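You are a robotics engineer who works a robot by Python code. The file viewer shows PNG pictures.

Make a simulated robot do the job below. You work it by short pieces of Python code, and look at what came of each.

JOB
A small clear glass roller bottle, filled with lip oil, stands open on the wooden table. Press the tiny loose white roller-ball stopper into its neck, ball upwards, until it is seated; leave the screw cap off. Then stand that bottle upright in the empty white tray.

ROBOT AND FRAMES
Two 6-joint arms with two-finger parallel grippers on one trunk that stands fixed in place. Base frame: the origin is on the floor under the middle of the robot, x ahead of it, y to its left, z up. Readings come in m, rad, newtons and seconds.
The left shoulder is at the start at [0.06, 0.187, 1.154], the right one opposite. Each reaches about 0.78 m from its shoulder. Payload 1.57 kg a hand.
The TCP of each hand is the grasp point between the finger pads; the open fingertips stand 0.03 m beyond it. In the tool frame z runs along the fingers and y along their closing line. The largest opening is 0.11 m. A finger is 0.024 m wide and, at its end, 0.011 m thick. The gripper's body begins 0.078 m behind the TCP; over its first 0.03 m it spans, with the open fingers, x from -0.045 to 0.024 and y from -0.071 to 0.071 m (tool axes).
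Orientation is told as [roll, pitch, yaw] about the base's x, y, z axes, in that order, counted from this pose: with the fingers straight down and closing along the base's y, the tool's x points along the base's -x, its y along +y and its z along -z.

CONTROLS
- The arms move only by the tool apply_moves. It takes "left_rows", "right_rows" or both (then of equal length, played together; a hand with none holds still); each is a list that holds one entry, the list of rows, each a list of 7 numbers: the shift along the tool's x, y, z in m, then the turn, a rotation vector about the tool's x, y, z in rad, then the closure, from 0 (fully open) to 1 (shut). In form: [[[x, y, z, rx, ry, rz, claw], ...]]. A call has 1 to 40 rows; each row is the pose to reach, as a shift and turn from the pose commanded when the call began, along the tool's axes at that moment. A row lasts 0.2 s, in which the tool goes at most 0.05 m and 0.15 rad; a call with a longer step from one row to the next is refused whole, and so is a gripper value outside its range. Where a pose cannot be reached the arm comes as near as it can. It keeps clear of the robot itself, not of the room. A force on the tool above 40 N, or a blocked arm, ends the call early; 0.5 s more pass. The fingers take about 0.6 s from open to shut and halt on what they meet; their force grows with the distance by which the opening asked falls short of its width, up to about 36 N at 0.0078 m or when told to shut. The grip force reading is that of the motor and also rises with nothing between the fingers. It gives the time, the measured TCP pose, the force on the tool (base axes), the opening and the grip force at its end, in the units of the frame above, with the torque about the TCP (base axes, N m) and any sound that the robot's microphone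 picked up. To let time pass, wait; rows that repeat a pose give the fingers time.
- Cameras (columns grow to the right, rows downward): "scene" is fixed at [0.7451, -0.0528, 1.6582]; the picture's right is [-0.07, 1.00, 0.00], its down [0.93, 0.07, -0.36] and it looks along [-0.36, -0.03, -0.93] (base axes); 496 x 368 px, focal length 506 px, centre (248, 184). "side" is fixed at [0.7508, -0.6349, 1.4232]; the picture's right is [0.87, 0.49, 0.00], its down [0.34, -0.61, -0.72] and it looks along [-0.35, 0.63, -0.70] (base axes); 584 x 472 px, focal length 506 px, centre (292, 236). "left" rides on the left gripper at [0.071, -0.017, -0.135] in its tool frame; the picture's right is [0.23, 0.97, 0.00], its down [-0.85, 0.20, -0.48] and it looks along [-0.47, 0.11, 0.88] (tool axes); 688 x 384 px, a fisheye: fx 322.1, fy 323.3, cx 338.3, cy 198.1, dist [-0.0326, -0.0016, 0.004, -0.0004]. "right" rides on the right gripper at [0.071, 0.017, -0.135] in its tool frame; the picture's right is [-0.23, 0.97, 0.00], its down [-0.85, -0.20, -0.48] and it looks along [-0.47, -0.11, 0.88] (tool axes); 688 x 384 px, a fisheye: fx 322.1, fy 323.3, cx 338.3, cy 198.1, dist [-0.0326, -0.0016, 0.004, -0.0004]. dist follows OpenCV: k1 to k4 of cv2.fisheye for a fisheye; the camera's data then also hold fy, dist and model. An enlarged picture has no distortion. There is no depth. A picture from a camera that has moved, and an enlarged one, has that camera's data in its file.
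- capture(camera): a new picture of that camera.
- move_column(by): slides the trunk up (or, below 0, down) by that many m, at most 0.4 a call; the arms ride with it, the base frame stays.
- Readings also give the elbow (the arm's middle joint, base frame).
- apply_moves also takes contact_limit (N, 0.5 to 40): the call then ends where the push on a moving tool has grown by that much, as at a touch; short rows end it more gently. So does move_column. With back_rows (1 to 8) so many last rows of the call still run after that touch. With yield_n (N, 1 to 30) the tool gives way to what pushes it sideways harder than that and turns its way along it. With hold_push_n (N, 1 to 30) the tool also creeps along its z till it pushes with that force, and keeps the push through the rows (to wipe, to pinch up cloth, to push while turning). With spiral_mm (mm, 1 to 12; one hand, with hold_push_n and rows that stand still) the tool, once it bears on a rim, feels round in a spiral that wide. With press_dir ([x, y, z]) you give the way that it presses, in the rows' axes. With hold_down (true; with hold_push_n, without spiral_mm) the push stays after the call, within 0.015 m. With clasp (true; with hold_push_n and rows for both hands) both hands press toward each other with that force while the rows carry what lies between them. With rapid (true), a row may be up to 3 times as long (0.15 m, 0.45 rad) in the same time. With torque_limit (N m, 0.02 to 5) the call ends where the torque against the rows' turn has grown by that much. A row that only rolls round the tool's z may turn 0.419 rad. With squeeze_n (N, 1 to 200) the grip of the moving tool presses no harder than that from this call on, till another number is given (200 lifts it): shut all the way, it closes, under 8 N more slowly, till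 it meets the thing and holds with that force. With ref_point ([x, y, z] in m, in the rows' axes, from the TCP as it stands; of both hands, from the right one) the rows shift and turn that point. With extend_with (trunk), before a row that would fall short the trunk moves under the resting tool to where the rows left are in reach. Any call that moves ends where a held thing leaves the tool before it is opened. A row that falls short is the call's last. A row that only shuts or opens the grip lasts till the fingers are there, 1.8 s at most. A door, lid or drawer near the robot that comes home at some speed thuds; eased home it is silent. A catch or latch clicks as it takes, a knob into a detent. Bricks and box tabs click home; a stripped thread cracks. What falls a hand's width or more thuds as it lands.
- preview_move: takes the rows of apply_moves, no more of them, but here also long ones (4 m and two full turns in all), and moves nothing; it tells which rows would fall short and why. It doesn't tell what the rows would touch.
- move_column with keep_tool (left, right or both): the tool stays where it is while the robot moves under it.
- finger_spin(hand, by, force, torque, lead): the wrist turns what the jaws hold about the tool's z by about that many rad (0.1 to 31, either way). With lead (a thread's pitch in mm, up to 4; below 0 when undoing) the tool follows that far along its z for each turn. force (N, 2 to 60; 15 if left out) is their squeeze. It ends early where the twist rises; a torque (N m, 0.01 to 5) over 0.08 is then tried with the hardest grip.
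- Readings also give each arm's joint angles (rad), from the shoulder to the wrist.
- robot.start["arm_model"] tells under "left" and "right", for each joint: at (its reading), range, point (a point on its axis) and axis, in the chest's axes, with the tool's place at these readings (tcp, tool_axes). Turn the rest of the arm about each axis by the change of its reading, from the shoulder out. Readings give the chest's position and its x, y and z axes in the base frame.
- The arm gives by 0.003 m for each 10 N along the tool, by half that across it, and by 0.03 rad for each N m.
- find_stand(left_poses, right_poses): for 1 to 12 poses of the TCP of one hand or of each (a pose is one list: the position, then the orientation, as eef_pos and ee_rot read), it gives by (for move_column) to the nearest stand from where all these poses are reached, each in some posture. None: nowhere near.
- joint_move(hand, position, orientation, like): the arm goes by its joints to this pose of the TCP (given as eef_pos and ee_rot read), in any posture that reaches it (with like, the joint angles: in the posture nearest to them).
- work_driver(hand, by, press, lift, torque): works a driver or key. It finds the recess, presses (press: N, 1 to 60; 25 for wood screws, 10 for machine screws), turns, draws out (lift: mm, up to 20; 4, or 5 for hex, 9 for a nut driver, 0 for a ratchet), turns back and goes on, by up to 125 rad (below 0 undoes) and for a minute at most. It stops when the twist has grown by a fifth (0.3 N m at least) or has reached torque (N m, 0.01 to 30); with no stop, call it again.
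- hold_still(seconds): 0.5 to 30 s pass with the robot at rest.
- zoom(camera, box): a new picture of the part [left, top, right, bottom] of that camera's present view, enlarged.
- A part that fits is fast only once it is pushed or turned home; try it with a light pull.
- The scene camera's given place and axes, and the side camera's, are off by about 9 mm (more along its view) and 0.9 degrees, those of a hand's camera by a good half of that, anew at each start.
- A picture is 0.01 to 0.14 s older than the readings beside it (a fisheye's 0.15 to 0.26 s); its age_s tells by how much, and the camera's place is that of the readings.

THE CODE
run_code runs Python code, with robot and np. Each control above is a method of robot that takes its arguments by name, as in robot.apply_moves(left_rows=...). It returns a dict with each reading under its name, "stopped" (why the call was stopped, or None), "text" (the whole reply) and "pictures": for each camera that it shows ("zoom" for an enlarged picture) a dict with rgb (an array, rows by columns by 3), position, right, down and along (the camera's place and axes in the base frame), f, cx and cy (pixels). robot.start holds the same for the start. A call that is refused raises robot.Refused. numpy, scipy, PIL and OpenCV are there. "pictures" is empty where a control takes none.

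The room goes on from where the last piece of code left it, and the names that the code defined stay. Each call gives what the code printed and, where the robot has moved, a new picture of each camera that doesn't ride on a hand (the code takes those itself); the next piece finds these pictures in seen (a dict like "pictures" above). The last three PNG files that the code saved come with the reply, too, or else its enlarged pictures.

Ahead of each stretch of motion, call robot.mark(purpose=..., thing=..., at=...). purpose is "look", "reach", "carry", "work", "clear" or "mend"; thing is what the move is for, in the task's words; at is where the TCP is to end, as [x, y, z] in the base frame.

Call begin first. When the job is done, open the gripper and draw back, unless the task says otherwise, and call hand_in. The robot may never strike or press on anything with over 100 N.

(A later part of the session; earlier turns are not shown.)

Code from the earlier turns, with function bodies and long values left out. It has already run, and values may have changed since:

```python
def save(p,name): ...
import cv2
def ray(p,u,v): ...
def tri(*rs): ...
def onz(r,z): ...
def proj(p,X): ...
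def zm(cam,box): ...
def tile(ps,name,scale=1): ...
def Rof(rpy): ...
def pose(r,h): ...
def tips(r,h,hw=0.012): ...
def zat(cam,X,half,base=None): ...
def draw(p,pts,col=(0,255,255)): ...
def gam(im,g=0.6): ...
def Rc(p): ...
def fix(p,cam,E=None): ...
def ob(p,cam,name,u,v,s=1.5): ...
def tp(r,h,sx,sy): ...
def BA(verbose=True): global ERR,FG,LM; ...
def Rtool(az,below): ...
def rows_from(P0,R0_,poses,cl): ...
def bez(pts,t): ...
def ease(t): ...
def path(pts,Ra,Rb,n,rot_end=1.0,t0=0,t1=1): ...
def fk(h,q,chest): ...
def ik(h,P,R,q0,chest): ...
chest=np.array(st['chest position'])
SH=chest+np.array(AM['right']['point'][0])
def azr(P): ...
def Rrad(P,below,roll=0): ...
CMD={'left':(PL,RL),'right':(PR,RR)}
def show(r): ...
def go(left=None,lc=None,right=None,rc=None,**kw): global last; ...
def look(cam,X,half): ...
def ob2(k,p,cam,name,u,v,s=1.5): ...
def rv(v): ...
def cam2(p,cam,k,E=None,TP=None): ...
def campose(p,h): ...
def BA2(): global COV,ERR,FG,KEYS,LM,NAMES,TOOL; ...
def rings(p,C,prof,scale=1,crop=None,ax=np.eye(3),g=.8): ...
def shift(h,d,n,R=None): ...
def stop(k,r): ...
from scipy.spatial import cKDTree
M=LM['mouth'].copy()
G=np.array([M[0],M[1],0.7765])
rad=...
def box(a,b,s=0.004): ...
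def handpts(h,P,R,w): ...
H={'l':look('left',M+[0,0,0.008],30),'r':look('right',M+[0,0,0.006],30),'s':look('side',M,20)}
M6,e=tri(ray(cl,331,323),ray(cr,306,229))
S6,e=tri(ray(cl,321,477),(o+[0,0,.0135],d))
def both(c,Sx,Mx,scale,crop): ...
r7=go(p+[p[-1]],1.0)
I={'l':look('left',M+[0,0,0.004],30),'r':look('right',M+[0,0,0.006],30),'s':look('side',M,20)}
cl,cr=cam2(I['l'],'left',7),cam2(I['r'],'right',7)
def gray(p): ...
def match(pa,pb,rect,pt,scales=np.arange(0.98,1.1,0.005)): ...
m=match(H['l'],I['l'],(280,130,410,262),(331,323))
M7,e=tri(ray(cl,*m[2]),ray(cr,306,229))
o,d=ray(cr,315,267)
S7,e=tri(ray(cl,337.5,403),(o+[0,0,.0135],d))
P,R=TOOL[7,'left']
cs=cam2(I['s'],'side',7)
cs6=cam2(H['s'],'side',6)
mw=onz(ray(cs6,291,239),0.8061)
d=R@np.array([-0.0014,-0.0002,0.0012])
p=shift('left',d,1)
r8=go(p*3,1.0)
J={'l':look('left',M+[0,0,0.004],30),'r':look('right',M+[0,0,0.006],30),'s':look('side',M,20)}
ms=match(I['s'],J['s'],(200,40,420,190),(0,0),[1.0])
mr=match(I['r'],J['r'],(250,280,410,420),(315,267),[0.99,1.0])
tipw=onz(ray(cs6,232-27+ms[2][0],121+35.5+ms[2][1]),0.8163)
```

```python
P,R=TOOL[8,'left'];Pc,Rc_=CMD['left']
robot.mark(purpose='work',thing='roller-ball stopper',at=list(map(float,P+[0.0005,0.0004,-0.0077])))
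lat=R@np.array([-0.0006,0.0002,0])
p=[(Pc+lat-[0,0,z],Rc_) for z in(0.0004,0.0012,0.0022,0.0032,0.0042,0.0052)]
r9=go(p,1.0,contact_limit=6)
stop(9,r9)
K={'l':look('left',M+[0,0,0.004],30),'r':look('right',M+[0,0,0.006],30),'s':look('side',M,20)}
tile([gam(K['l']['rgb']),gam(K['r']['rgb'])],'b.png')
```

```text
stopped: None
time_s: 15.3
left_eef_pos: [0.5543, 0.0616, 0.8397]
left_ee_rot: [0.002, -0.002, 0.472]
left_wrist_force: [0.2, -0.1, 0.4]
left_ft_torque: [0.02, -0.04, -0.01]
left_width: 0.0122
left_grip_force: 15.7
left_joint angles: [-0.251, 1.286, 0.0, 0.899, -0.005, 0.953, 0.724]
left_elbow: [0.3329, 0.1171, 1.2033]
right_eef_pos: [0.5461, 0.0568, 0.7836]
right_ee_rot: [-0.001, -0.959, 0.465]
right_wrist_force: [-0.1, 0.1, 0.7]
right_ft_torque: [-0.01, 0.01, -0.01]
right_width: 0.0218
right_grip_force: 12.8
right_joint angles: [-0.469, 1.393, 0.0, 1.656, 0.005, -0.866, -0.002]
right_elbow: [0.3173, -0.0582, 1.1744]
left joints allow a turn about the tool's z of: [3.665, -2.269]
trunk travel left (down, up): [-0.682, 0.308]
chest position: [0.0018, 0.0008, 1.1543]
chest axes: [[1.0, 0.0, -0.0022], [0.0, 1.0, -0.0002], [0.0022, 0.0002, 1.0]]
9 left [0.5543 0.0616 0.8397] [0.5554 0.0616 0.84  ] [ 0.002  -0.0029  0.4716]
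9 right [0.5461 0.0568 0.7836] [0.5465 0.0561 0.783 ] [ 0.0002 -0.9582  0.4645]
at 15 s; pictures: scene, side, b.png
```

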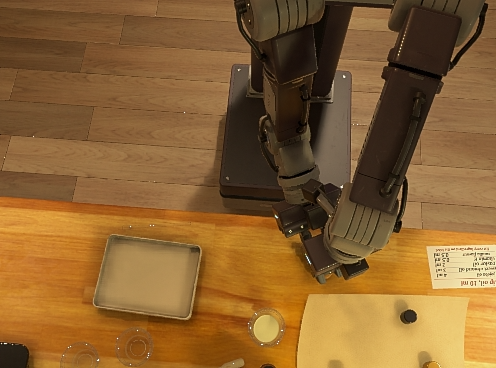

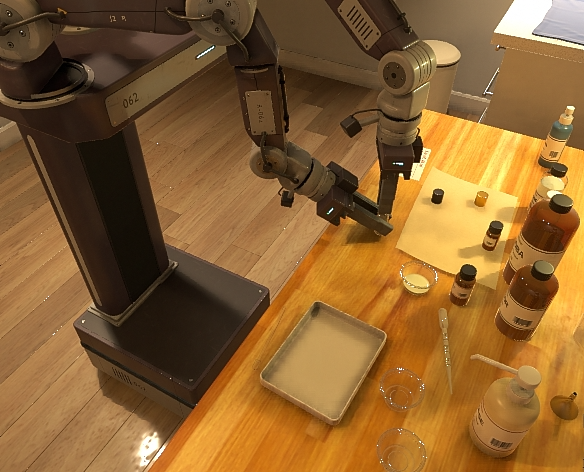

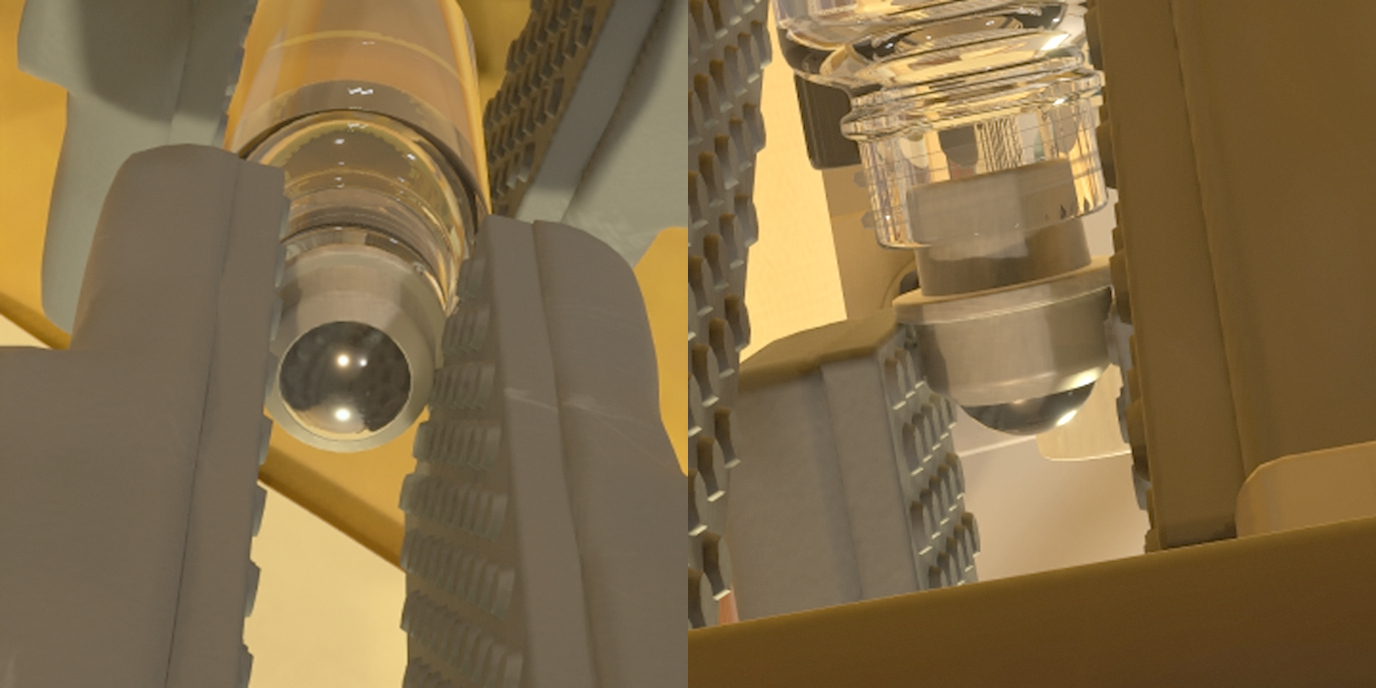

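```python
Pc,Rc_=CMD['left']
p=[(Pc-[0,0,z],Rc_) for z in(0.0012,0.0024,0.0036,0.0048,0.006,0.0075,0.0075,0.0075)]
r10=go(p,1.0,squeeze_n=28)
stop(10,r10)
K2={'l':look('left',M+[0,0,0.004],30),'r':look('right',M+[0,0,0.006],30)}
tile([gam(K2['l']['rgb']),gam(K2['r']['rgb'])],'b.png')
```

```text
stopped: None
time_s: 17.0
left_eef_pos: [0.5571, 0.0611, 0.8395]
left_ee_rot: [0.002, -0.002, 0.472]
left_wrist_force: [-3.1, 1.4, 12.7]
left_mean force: [-2.82, 1.19, 13.35]
left_ft_torque: [0.04, 0.11, 0.01]
left_width: 0.0116
left_grip_force: 36.1
left_joint angles: [-0.251, 1.304, 0.0, 0.869, -0.005, 0.967, 0.724]
left_elbow: [0.333, 0.1179, 1.1974]
right_eef_pos: [0.5462, 0.0567, 0.7835]
right_ee_rot: [0.003, -0.955, 0.461]
right_wrist_force: [2.0, -0.5, -0.5]
right_mean force: [2.7, -0.71, 0.66]
right_ft_torque: [0.02, 0.07, -0.02]
right_width: 0.0218
right_grip_force: 12.7
right_joint angles: [-0.468, 1.395, 0.0, 1.648, 0.003, -0.859, 0.002]
right_elbow: [0.3142, -0.0592, 1.1699]
left joints allow a turn about the tool's z of: [3.665, -2.269]
trunk travel left (down, up): [-0.682, 0.308]
chest position: [-0.001, 0.0007, 1.154]
chest axes: [[1.0, 0.0, -0.0007], [0.0, 1.0, -0.0001], [0.0007, 0.0001, 1.0]]
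10 left [0.5571 0.0611 0.8395] [0.557  0.0604 0.8391] [ 0.0025 -0.0032  0.4713]
10 right [0.5462 0.0567 0.7835] [0.5467 0.056  0.7829] [ 0.0036 -0.9557  0.4608]
at 17 s; pictures: scene, side, b.png
```

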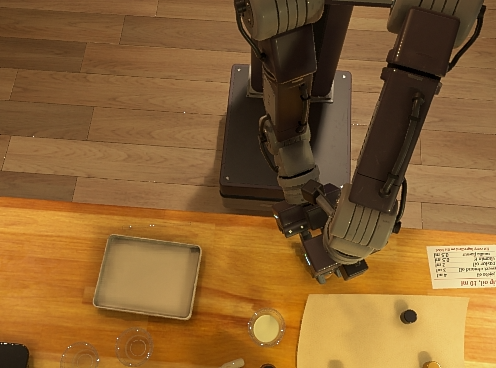

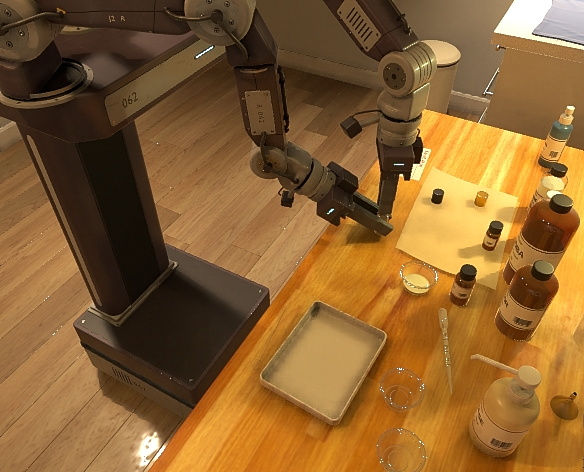

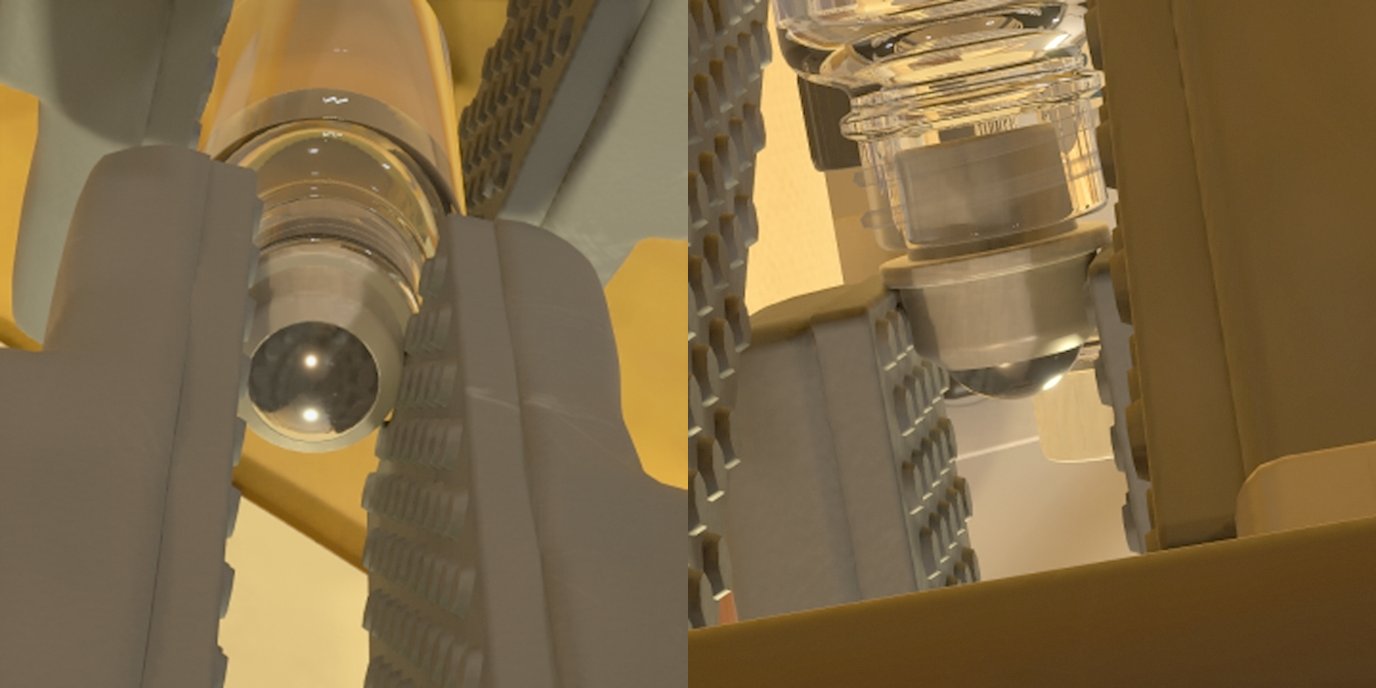

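```python
Pc,Rc_=CMD['left']
p=[(Pc+np.array([-0.0008,0.0003,-0.005])*t,Rc_) for t in(.25,.5,.75,1,1,1)]
r11=go(p,1.0)
stop(11,r11)
K3={'l':look('left',M+[0,0,0.004],30),'r':look('right',M+[0,0,0.006],30)}
tile([gam(K3['l']['rgb']),gam(K3['r']['rgb'])],'b.png')
tile([gam(k['r']['rgb'])[100:420,160:450] for k in(K2,K3)],'c.png',2.5)
```

```text
stopped: None
time_s: 18.3
left_eef_pos: [0.5559, 0.0619, 0.8381]
left_ee_rot: [0.002, -0.007, 0.468]
left_wrist_force: [-3.1, -0.2, 21.9]
left_mean force: [-1.77, 0.92, 22.1]
left_ft_torque: [-0.02, 0.08, 0.01]
left_width: 0.0115
left_grip_force: 36.1
left_joint angles: [-0.251, 1.304, 0.0, 0.876, -0.007, 0.956, 0.724]
left_elbow: [0.3355, 0.1183, 1.1988]
right_eef_pos: [0.5461, 0.0567, 0.7834]
right_ee_rot: [0.001, -0.957, 0.466]
right_wrist_force: [3.1, 0.7, -0.5]
right_mean force: [2.77, -0.39, 0.08]
right_ft_torque: [-0.05, 0.03, 0.02]
right_width: 0.0218
right_grip_force: 12.4
right_joint angles: [-0.468, 1.398, 0.0, 1.644, 0.003, -0.859, 0.0]
right_elbow: [0.3142, -0.0592, 1.1699]
left joints allow a turn about the tool's z of: [3.665, -2.269]
trunk travel left (down, up): [-0.682, 0.308]
chest position: [0.0009, -0.0002, 1.1542]
chest axes: [[1.0, 0.0001, 0.0001], [-0.0001, 1.0, -0.0001], [-0.0001, 0.0001, 1.0]]
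heard: snap
11 left [0.5559 0.0619 0.8381] [0.5573 0.0603 0.8379] [ 0.0011 -0.0072  0.4691]
11 right [0.5461 0.0567 0.7834] [0.5467 0.0561 0.7828] [ 0.0008 -0.9576  0.465 ]
at 18 s; pictures: scene, side, b.png, c.png
```

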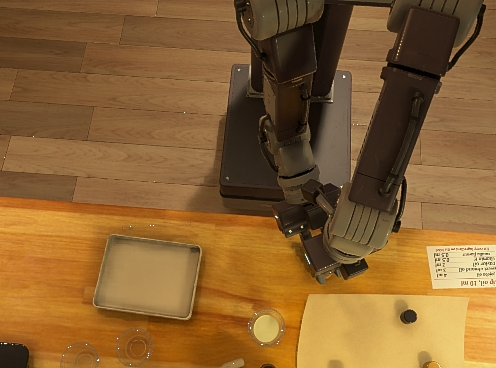

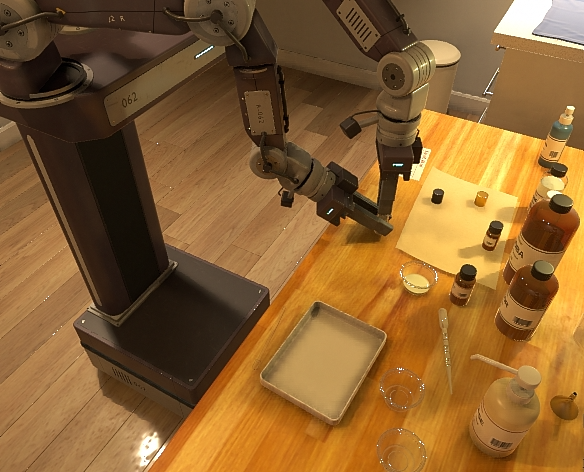

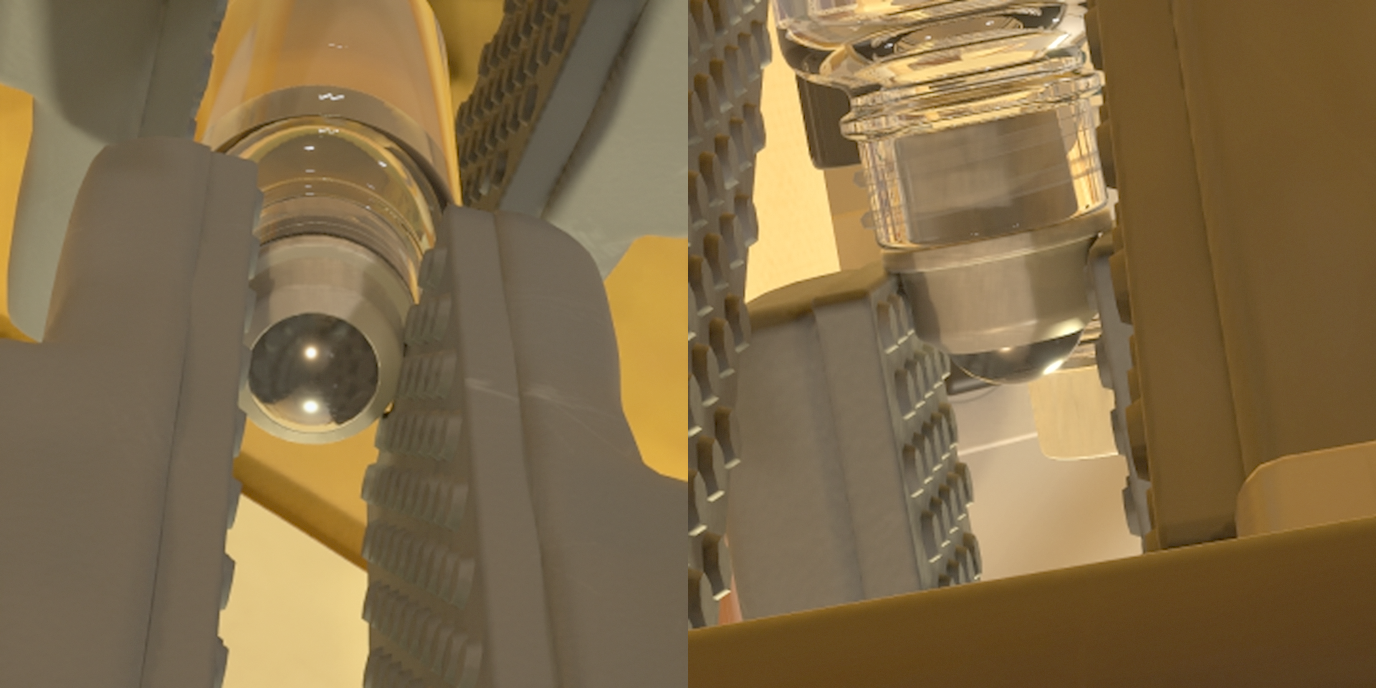

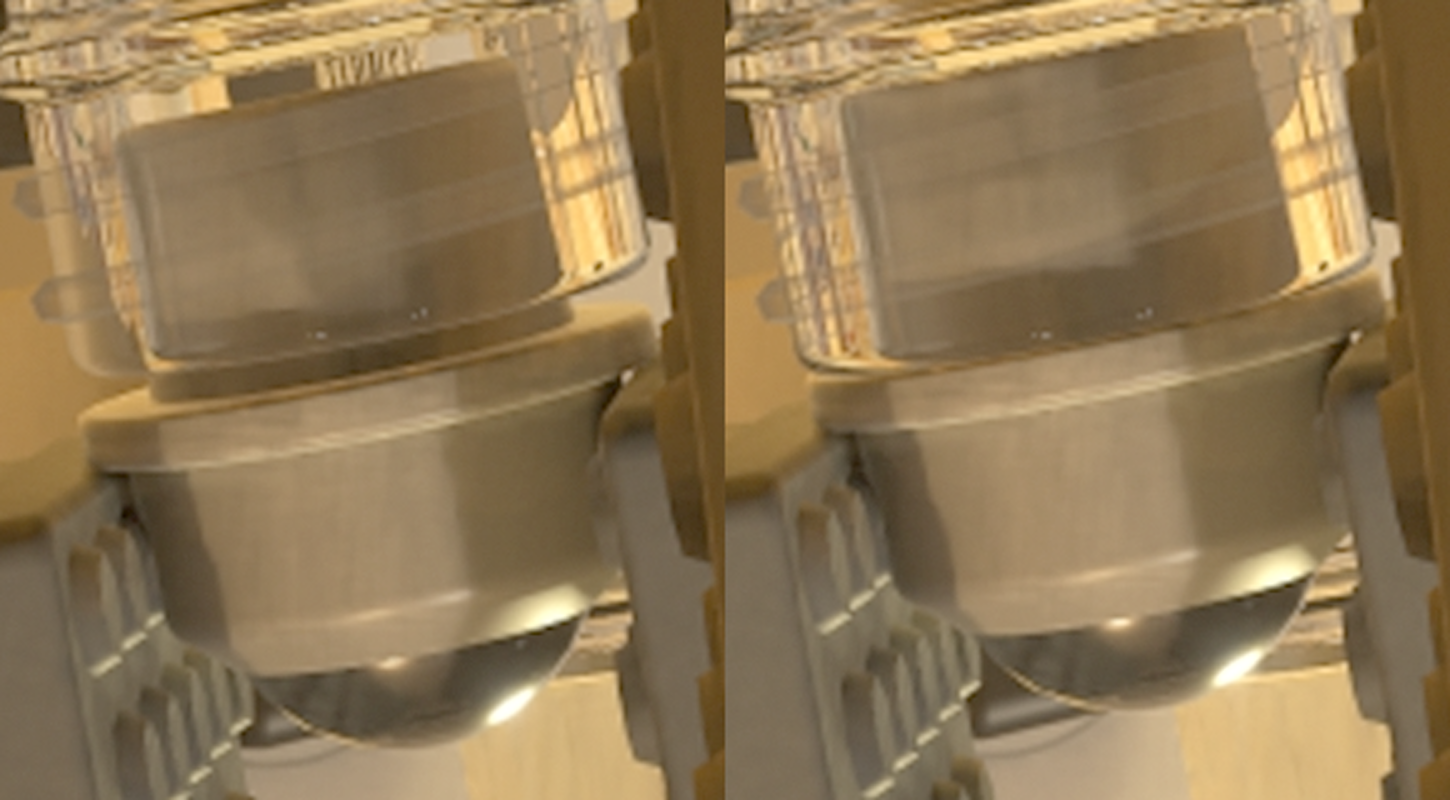

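```python
Pc,Rc_=CMD['left']
robot.mark(purpose='work',thing='roller-ball stopper',at=[0.556,0.0615,0.8385])
p=[(Pc+np.array([0.0008,-0.0003,0.0110])*t,Rc_) for t in(.35,.7,.9,1,1,1)]
r12=go(p,1.0)
stop(12,r12)
K4={'r':look('right',M+[0,0,0.006],30)}
tile([gam(k['r']['rgb'])[100:420,160:450] for k in(K3,K4)],'c.png',2.5)
```

```text
stopped: None
time_s: 19.6
left_eef_pos: [0.5554, 0.0604, 0.8398]
left_ee_rot: [0.003, -0.003, 0.472]
left_wrist_force: [-0.2, 0.1, -1.9]
left_mean force: [-0.07, 0.0, -1.83]
left_ft_torque: [0.05, 0.04, 0.05]
left_width: 0.0116
left_grip_force: 35.6
left_joint angles: [-0.251, 1.293, 0.0, 0.888, -0.007, 0.956, 0.726]
left_elbow: [0.3334, 0.1169, 1.1979]
right_eef_pos: [0.547, 0.057, 0.7842]
right_ee_rot: [0.001, -0.957, 0.466]
right_wrist_force: [0.0, -0.4, 1.4]
right_mean force: [0.12, 0.0, 0.91]
right_ft_torque: [0.0, -0.01, -0.04]
right_width: 0.0218
right_grip_force: 12.3
right_joint angles: [-0.469, 1.389, 0.0, 1.658, 0.005, -0.866, -0.002]
right_elbow: [0.3135, -0.0572, 1.1746]
left joints allow a turn about the tool's z of: [3.665, -2.269]
trunk travel left (down, up): [-0.682, 0.308]
chest position: [0.0028, 0.0009, 1.1537]
chest axes: [[1.0, 0.0, -0.0021], [0.0, 1.0, -0.0002], [0.0021, 0.0002, 1.0]]
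12 left [0.5554 0.0604 0.8398] [0.5568 0.0594 0.8388] [ 0.0028 -0.0036  0.4706]
12 right [0.547  0.057  0.7842] [0.5464 0.0573 0.7835] [-0.0017 -0.9572  0.4676]
at 20 s; pictures: scene, side, c.png
```

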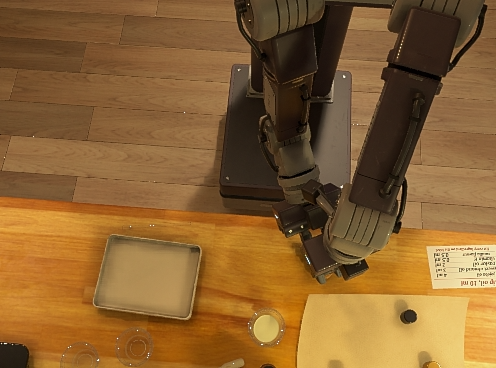

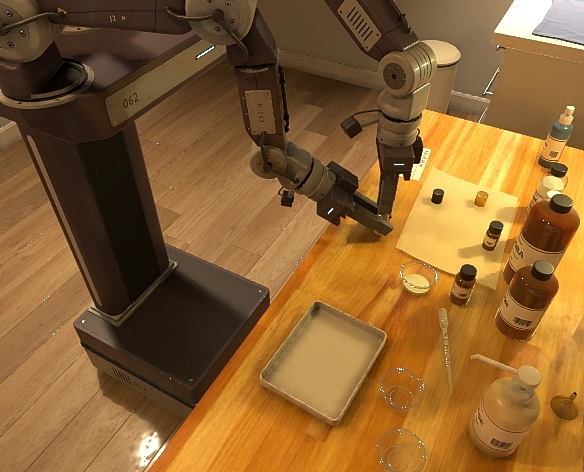

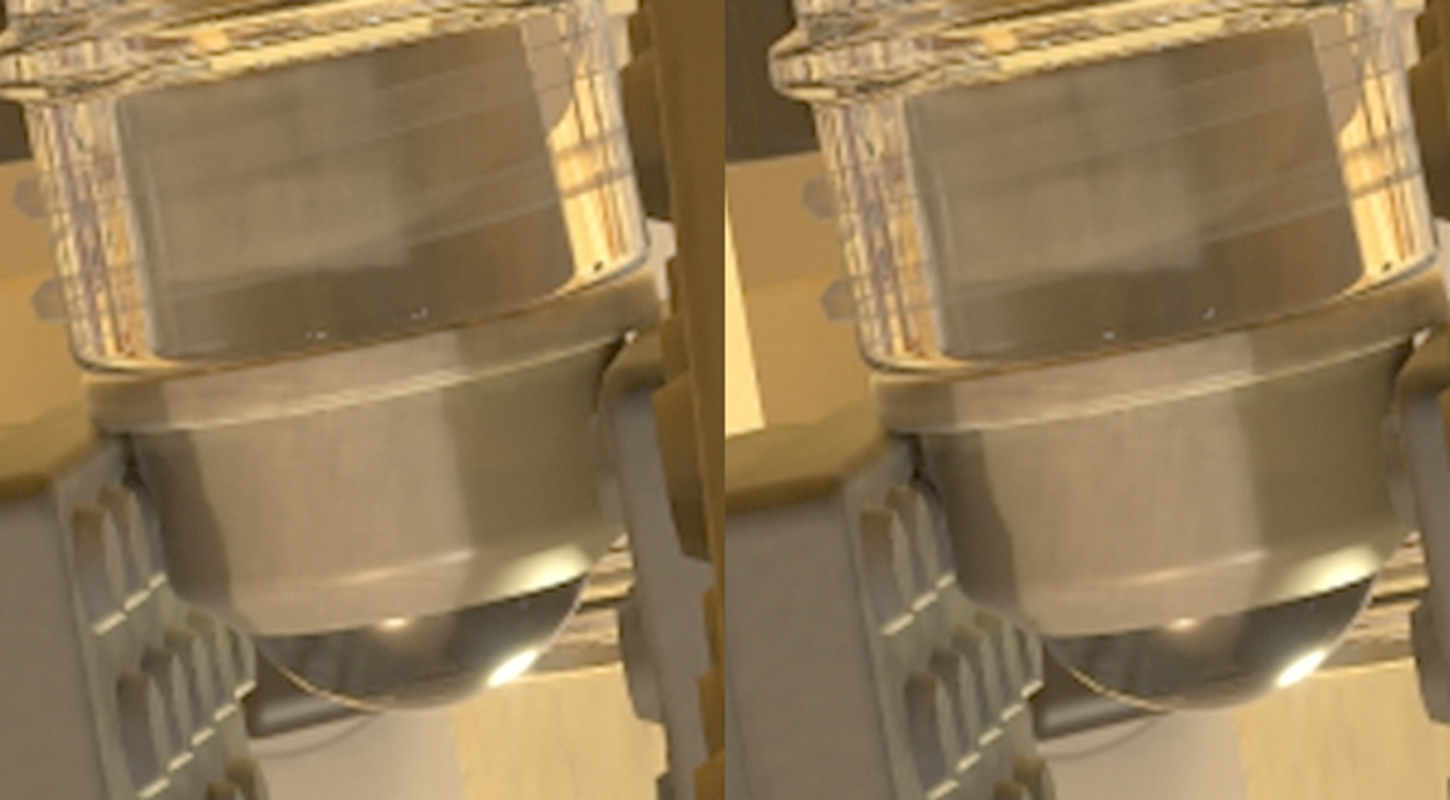

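```python
Pc,Rc_=CMD['left'];PE=np.array([0.49,0.17,0.99])
robot.mark(purpose='clear',thing='roller-ball stopper',at=list(map(float,PE)))
p=[(Pc,Rc_)]*2+path([Pc,Pc+[0,0,0.11],PE],Rc_,Rc_,9)
r13=go(p,0.68)
stop(13,r13)
N={'r':look('right',M+[0,0,0.004],30),'s':look('side',M-[0,0,.01],24),'t':zm('scene',[80,222,215,332]),'t2':zm('side',[250,290,400,430])}
tile([gam(N['r']['rgb']),gam(N['s']['rgb'],.8)],'a.png');tile([N['t'],N['t2']],'b.png')
```

```text
stopped: None
time_s: 22.8
left_eef_pos: [0.4894, 0.1718, 0.9924]
left_ee_rot: [0.001, -0.001, 0.472]
left_wrist_force: [0.0, -0.4, -0.4]
left_ft_torque: [-0.02, 0.01, 0.03]
left_width: 0.0357
left_grip_force: 0.1
left_joint angles: [-0.038, 0.672, 0.0, 1.525, -0.003, 0.941, 0.511]
left_elbow: [0.2683, 0.1809, 1.3518]
right_eef_pos: [0.5474, 0.0571, 0.7837]
right_ee_rot: [0.0, -0.957, 0.463]
right_wrist_force: [-0.1, -0.3, -0.2]
right_ft_torque: [0.03, 0.02, -0.01]
right_width: 0.0218
right_grip_force: 11.9
right_joint angles: [-0.466, 1.393, 0.0, 1.653, 0.003, -0.862, 0.0]
right_elbow: [0.3178, -0.0579, 1.1722]
left joints allow a turn about the tool's z of: [3.491, -2.443]
trunk travel left (down, up): [-0.682, 0.308]
chest position: [0.0025, 0.0013, 1.1537]
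chest axes: [[1.0, 0.0, -0.0019], [0.0, 1.0, -0.0006], [0.0019, 0.0006, 1.0]]
13 left [0.4894 0.1718 0.9924] [0.4907 0.1711 0.9925] [ 0.0011 -0.0014  0.4711]
13 right [0.5474 0.0571 0.7837] [0.5476 0.0555 0.785 ] [-0.002  -0.9566  0.4653]
at 23 s; pictures: scene, side, a.png, b.png
```

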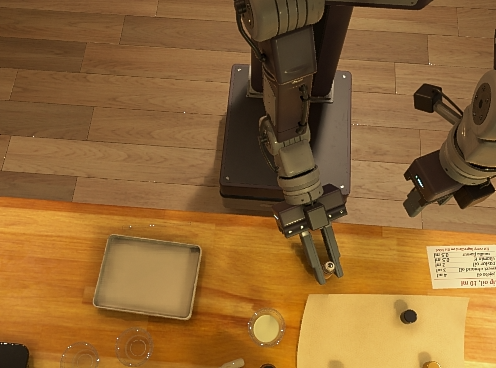

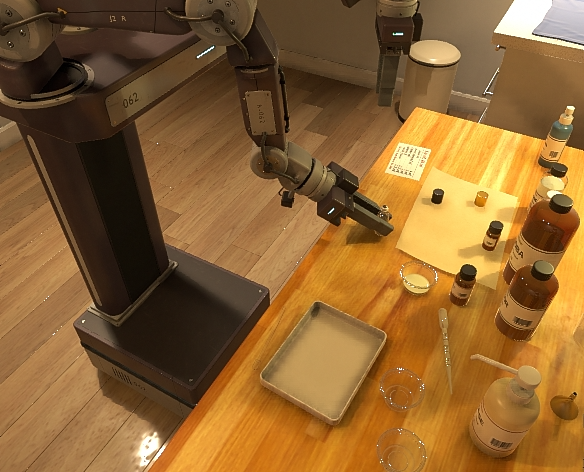

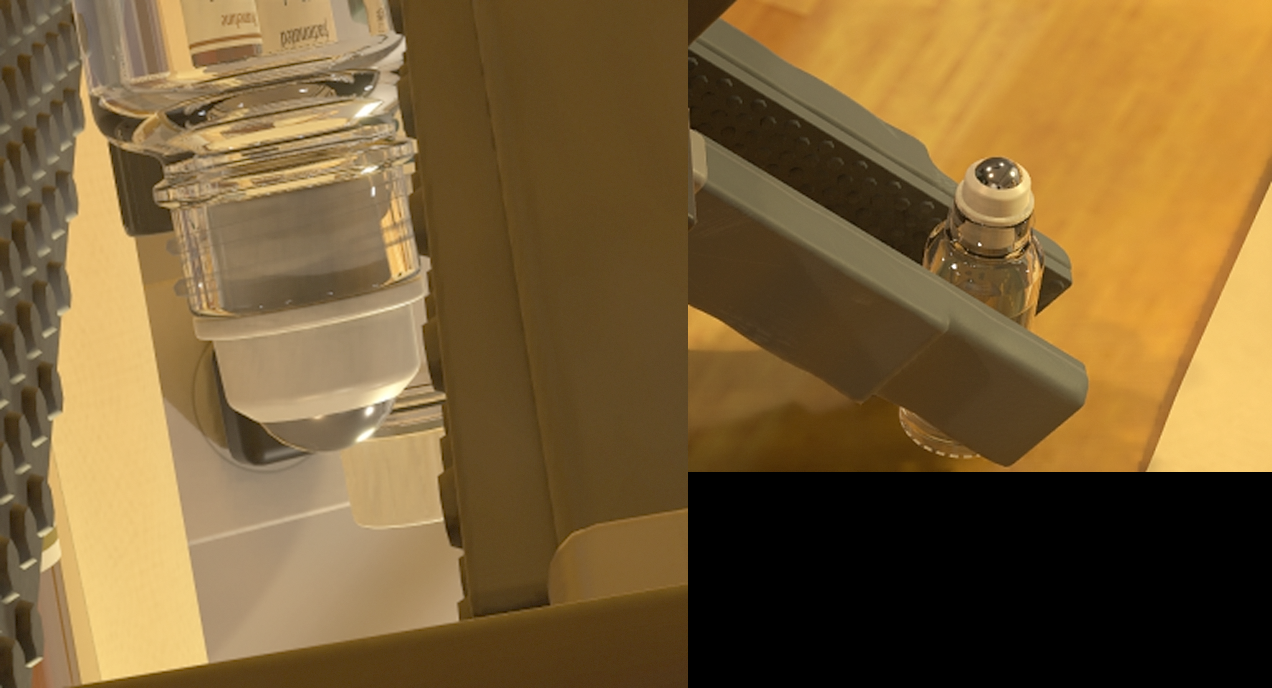

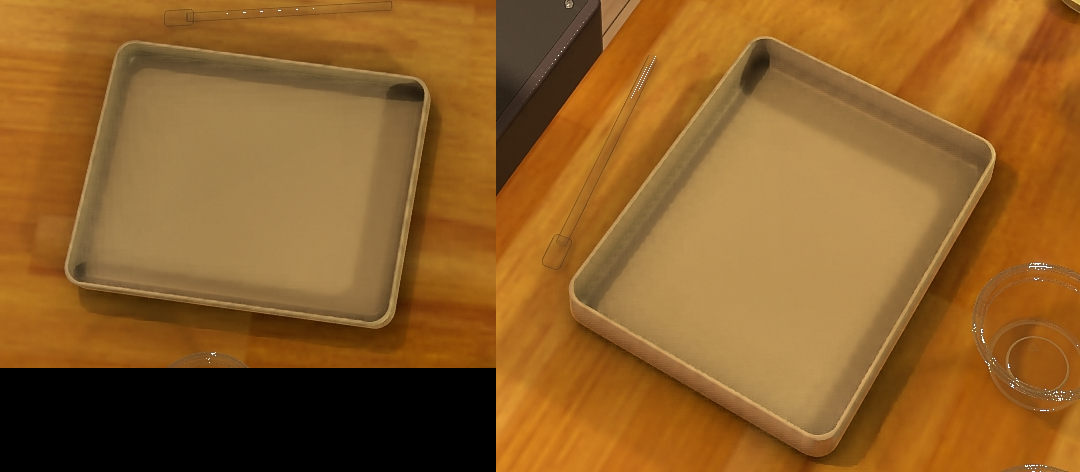

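```python
ct,ct2=cam2(N['t'],'scene',13),cam2(N['t2'],'side',13)
cs_=[tri(ray(ct,*a),ray(ct2,*b)) for a,b in[((118,39),(67,291)),((434,78),(263,31)),((389,331),(506,146)),((61,280),(330,449))]]
for c in cs_: print(c)
TC=np.mean([c[0] for c in cs_],0);print(TC)
Pr,Rr=CMD['right']
T0=np.array([0.599,-0.245,G[2]]);RT=Rrad(T0,35);PT=T0-0.014*RT[:,2];PT[2]=Pr[2]
def polar(P): return np.array([rad(P),azr(P),P[2]])
def cart(q): return np.array([SH[0]+q[0]*np.cos(np.radians(q[1])),SH[1]+q[0]*np.sin(np.radians(q[1])),q[2]])
a,b=polar(Pr),polar(PT+[0,0,0.011]);n=18
pr=[]
for i in range(1,n+1):
    P=cart(bez([a,a+[0,0,.08],b+[0,0,.075],b],ease(i/n)));pr.append((P,Rrad(P,35)))
q=r13['right_joint angles'];LP=cKDTree(handpts('left',*CMD['left'],.036));prev=Pr
for P,R in pr:
    q,_=ik('right',P,R,q,chest);print(P,'bottom %.3f step %.3f q6 %.3f hh %.3f'%(P[2]-Pr[2]+.7503,np.linalg.norm(P-prev),q[5],LP.query(handpts('right',P,R,.022))[0].min()));prev=P
print(ik('right',PT,RT,q,chest))
print(robot.preview_move(right_rows=rows_from(Pr,Rr,pr+[(PT,RT)],1))['text'])
```

```text
(array([ 0.5226, -0.3291,  0.773 ]), [0.00011879833809843774, 0.00011879833809837595])
(array([ 0.529 , -0.1587,  0.7671]), [0.00048608513180809437, 0.0004860851318080421])
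(array([ 0.6595, -0.1661,  0.7697]), [0.0010484442908294607, 0.001048444290829547])
(array([ 0.6497, -0.3361,  0.7693]), [0.00038552653603082565, 0.0003855265360307507])
[ 0.5902 -0.2475  0.7698]
[0.5465 0.0569 0.7852] bottom 0.752 step 0.002 q6 -0.857 hh 0.099
[0.5469 0.056  0.7911] bottom 0.758 step 0.006 q6 -0.855 hh 0.095
[0.5485 0.0525 0.7996] bottom 0.767 step 0.009 q6 -0.853 hh 0.090
[0.5519 0.0445 0.8098] bottom 0.777 step 0.013 q6 -0.849 hh 0.087
[0.5577 0.0302 0.8204] bottom 0.788 step 0.019 q6 -0.846 hh 0.089
[0.5654 0.0087 0.8303] bottom 0.797 step 0.025 q6 -0.842 hh 0.101
[ 0.5742 -0.0198  0.8384] bottom 0.806 step 0.031 q6 -0.840 hh 0.122
[ 0.5824 -0.054   0.8441] bottom 0.811 step 0.036 q6 -0.841 hh 0.152
[ 0.5889 -0.0915  0.8467] bottom 0.814 step 0.038 q6 -0.845 hh 0.183
[ 0.5926 -0.1292  0.8462] bottom 0.813 step 0.038 q6 -0.852 hh 0.215
[ 0.5937 -0.164   0.8425] bottom 0.810 step 0.035 q6 -0.862 hh 0.241
[ 0.5929 -0.1933  0.8362] bottom 0.803 step 0.030 q6 -0.874 hh 0.260
[ 0.5911 -0.2157  0.8279] bottom 0.795 step 0.024 q6 -0.885 hh 0.276
[ 0.5894 -0.2306  0.8186] bottom 0.786 step 0.018 q6 -0.895 hh 0.288
[ 0.5883 -0.2391  0.8094] bottom 0.777 step 0.013 q6 -0.903 hh 0.297
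[ 0.5878 -0.2428  0.8015] bottom 0.769 step 0.009 q6 -0.908 hh 0.302
[ 0.5876 -0.2437  0.7961] bottom 0.763 step 0.006 q6 -0.911 hh 0.305
[ 0.5876 -0.2438  0.7941] bottom 0.761 step 0.002 q6 -0.912 hh 0.306
(array([ 0.1037,  1.3941,  0.    ,  1.7041,  0.0001, -0.9151,  0.0003]), np.float64(3.2513177815241415e-07))
every row is in reach
at 23 s; pictures: scene, side
```

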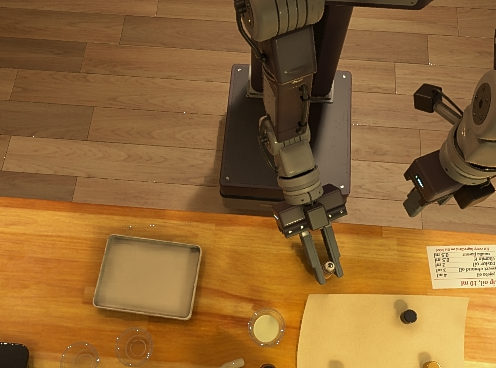

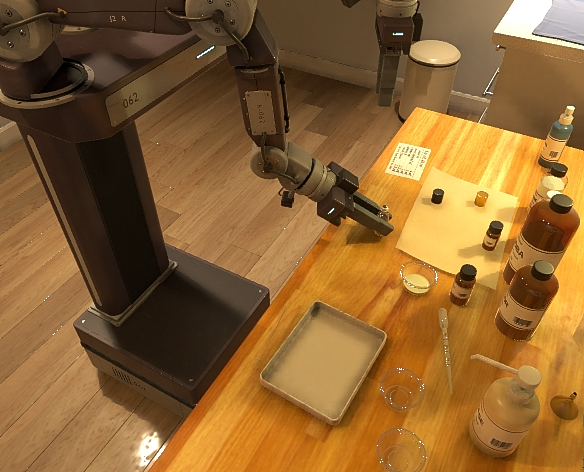

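```python
robot.mark(purpose='carry',thing='roller bottle',at=list(map(float,PT+[0,0,.003])))
r14=go(right=pr,rc=1.0)
if not r14['stopped']:
    Pc,Rc_=CMD['right']
    r15=go(right=[(Pc-[0,0,z],Rc_) for z in(.0025,.005,.0065,.0078,.009,.010,.011,.012,.013)],rc=1.0,contact_limit=2.0)
    stop(15,r15)
    P,R=TOOL[15,'right'];Gc=P+0.014*R[:,2]
    Q={'r':look('right',Gc-[0,0,.005],60),'s':look('side',Gc+[0,0,.005],30)}
    tile([gam(Q['r']['rgb']),gam(Q['s']['rgb'],.8)],'a.png')
```

```text
stopped: None
time_s: 26.7
left_eef_pos: [0.4892, 0.1708, 0.992]
left_ee_rot: [0.003, -0.001, 0.472]
left_wrist_force: [-0.1, -0.1, 0.5]
left_ft_torque: [-0.02, -0.02, 0.03]
left_width: 0.0357
left_grip_force: 0.1
left_joint angles: [-0.04, 0.674, 0.0, 1.524, -0.005, 0.942, 0.513]
left_elbow: [0.2683, 0.1809, 1.3518]
right_eef_pos: [0.5864, -0.2444, 0.7947]
right_ee_rot: [0.007, -0.964, -0.109]
right_wrist_force: [0.8, 0.9, -0.5]
right_ft_torque: [0.01, -0.03, -0.04]
right_width: 0.0218
right_grip_force: 12.9
right_joint angles: [0.11, 1.349, 0.0, 1.758, -0.01, -0.93, 0.005]
right_elbow: [0.3452, -0.2193, 1.1838]
right joints allow a turn about the tool's z of: [2.967, -2.967]
trunk travel left (down, up): [-0.682, 0.308]
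chest position: [0.002, -0.0002, 1.154]
chest axes: [[1.0, 0.0, -0.002], [0.0, 1.0, 0.0002], [0.002, -0.0002, 1.0]]
stopped: stopped in row 6 (right hand): the force on the tool changed by as much as was asked; the commanded pose now lies on the row's line, as far along as the tool got
time_s: 28.4
left_eef_pos: [0.4892, 0.1709, 0.9919]
left_ee_rot: [0.003, -0.001, 0.472]
left_wrist_force: [-0.5, 0.0, -0.7]
left_ft_torque: [0.01, -0.03, 0.01]
left_width: 0.0357
left_grip_force: 0.0
left_joint angles: [-0.04, 0.674, 0.0, 1.524, -0.005, 0.942, 0.513]
left_elbow: [0.2683, 0.1809, 1.3518]
right_eef_pos: [0.5881, -0.2438, 0.7877]
right_ee_rot: [0.007, -0.964, -0.109]
right_wrist_force: [0.1, 0.1, 0.3]
right_ft_torque: [0.01, 0.0, -0.01]
right_width: 0.0218
right_grip_force: 12.8
right_joint angles: [0.11, 1.374, 0.0, 1.731, -0.01, -0.929, 0.005]
right_elbow: [0.345, -0.2205, 1.1784]
right joints allow a turn about the tool's z of: [2.967, -2.967]
trunk travel left (down, up): [-0.682, 0.308]
chest position: [0.0019, -0.0001, 1.154]
chest axes: [[1.0, 0.0, -0.0019], [0.0, 1.0, 0.0002], [0.0019, -0.0002, 1.0]]
stopped in row 6 (right hand): the force on the tool changed by as much as was asked; the commanded pose now lies on the row's line, as far along as the tool got
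15 left [0.4892 0.1709 0.9919] [0.4897 0.1694 0.9924] [ 0.0032 -0.0017  0.4717]
15 right [ 0.5881 -0.2438  0.7877] [ 0.5889 -0.2452  0.7883] [ 0.0067 -0.9649 -0.1098]
at 28 s; pictures: scene, side, a.png
```

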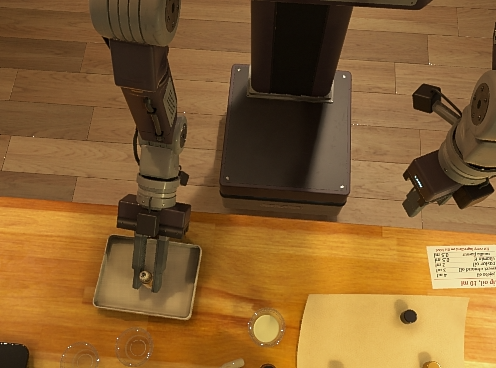

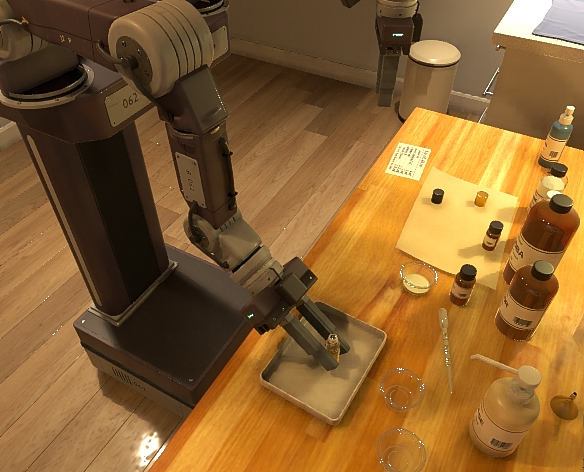

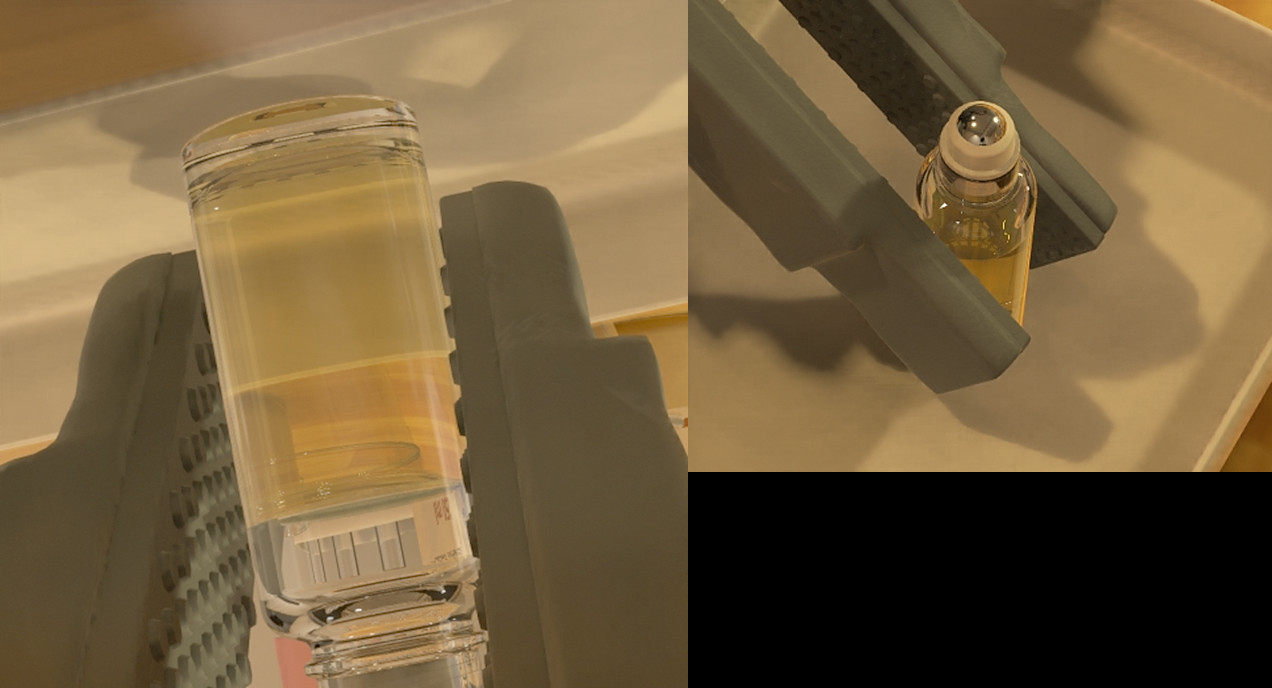

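```python
Pc,Rc_=CMD['right'];a=polar(Pc);b=a+[-0.09,0,0.14];n=9
back=[]
for i in range(1,n+1):
    e=ease(i/n);P=cart(a+(b-a)*e);back.append((P,Rrad(P,35+12*e)))
q=r15['right_joint angles']
print([round(ik('right',P,R,q,chest)[0][5],3) for P,R in back])
p=[(Pc,Rc_)]*3+back;cl_=np.r_[0.76,0.68,0.55,np.linspace(0.45,0.1,n)]
pv=robot.preview_move(right_rows=rows_from(Pc,Rc_,p,cl_))['text'];print(pv)
if 'every row' in pv:
    robot.mark(purpose='clear',thing='roller bottle',at=list(map(float,back[-1][0])))
    r16=go(right=p,rc=cl_)
    stop(16,r16)
    U={'r':look('right',Gc+[0,0,.005],45),'s':look('side',Gc+[0,0,.005],26),'c':look('scene',Gc+[0,0,.005],26)}
    tile([gam(U['r']['rgb'],.8),gam(U['s']['rgb'],.8)],'a.png');tile([U['c']],'b.png')
```

```text
[np.float64(-0.911), np.float64(-0.904), np.float64(-0.888), np.float64(-0.856), np.float64(-0.809), np.float64(-0.75), np.float64(-0.69), np.float64(-0.642), np.float64(-0.623)]
every row is in reach
stopped: None
time_s: 31.6
left_eef_pos: [0.4892, 0.1709, 0.9919]
left_ee_rot: [0.003, -0.001, 0.472]
left_wrist_force: [-0.1, -0.1, 0.4]
left_ft_torque: [0.01, 0.0, -0.01]
left_width: 0.0357
left_grip_force: 0.0
left_joint angles: [-0.04, 0.675, 0.0, 1.52, -0.005, 0.942, 0.513]
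left_elbow: [0.2637, 0.1804, 1.3546]
right_eef_pos: [0.4974, -0.2343, 0.9257]
right_ee_rot: [0.002, -0.752, -0.106]
right_wrist_force: [0.1, 0.2, -0.4]
right_ft_torque: [-0.02, 0.0, 0.01]
right_width: 0.0988
right_grip_force: 0.2
right_joint angles: [0.112, 0.702, 0.0, 2.328, -0.012, -0.642, 0.005]
right_elbow: [0.269, -0.2126, 1.3486]
right joints allow a turn about the tool's z of: [2.967, -2.967]
trunk travel left (down, up): [-0.682, 0.308]
chest position: [0.0016, -0.0001, 1.154]
chest axes: [[1.0, 0.0, -0.0016], [0.0, 1.0, 0.0002], [0.0016, -0.0002, 1.0]]
16 left [0.4892 0.1709 0.9919] [0.4897 0.1694 0.9924] [ 0.0032 -0.0017  0.4717]
16 right [ 0.4974 -0.2343  0.9257] [ 0.4965 -0.2352  0.9264] [ 0.002  -0.7512 -0.1055]
at 32 s; pictures: scene, side, a.png, b.png
```

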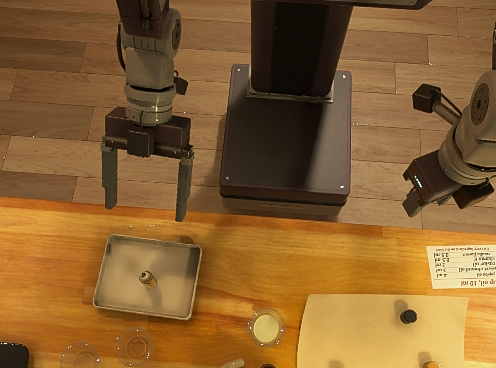

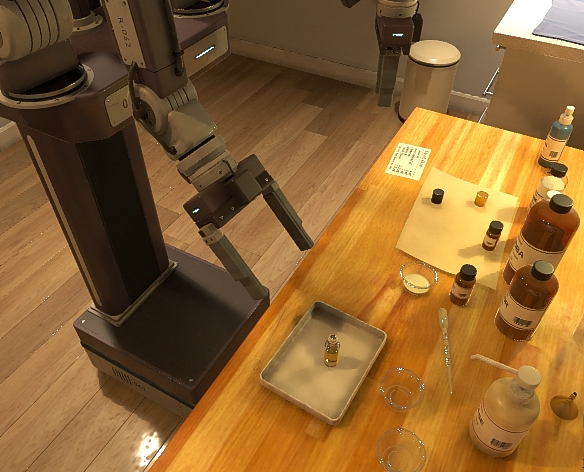

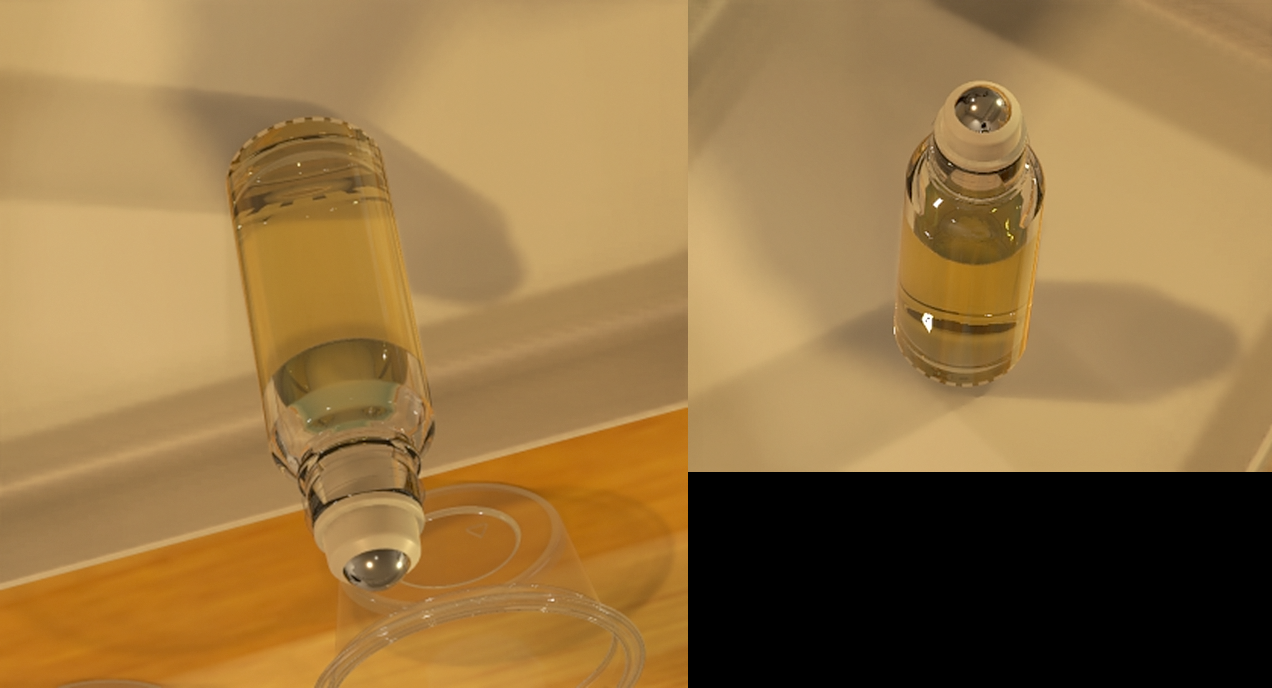

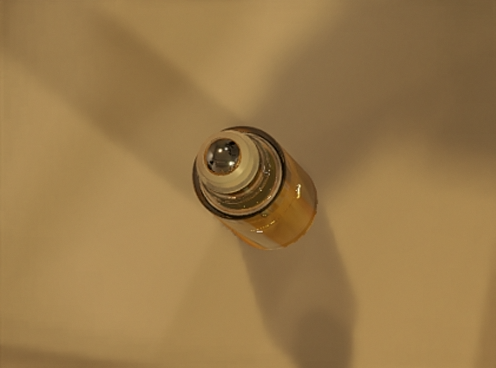

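Request:
hand_in()

```text
Handed in.
```

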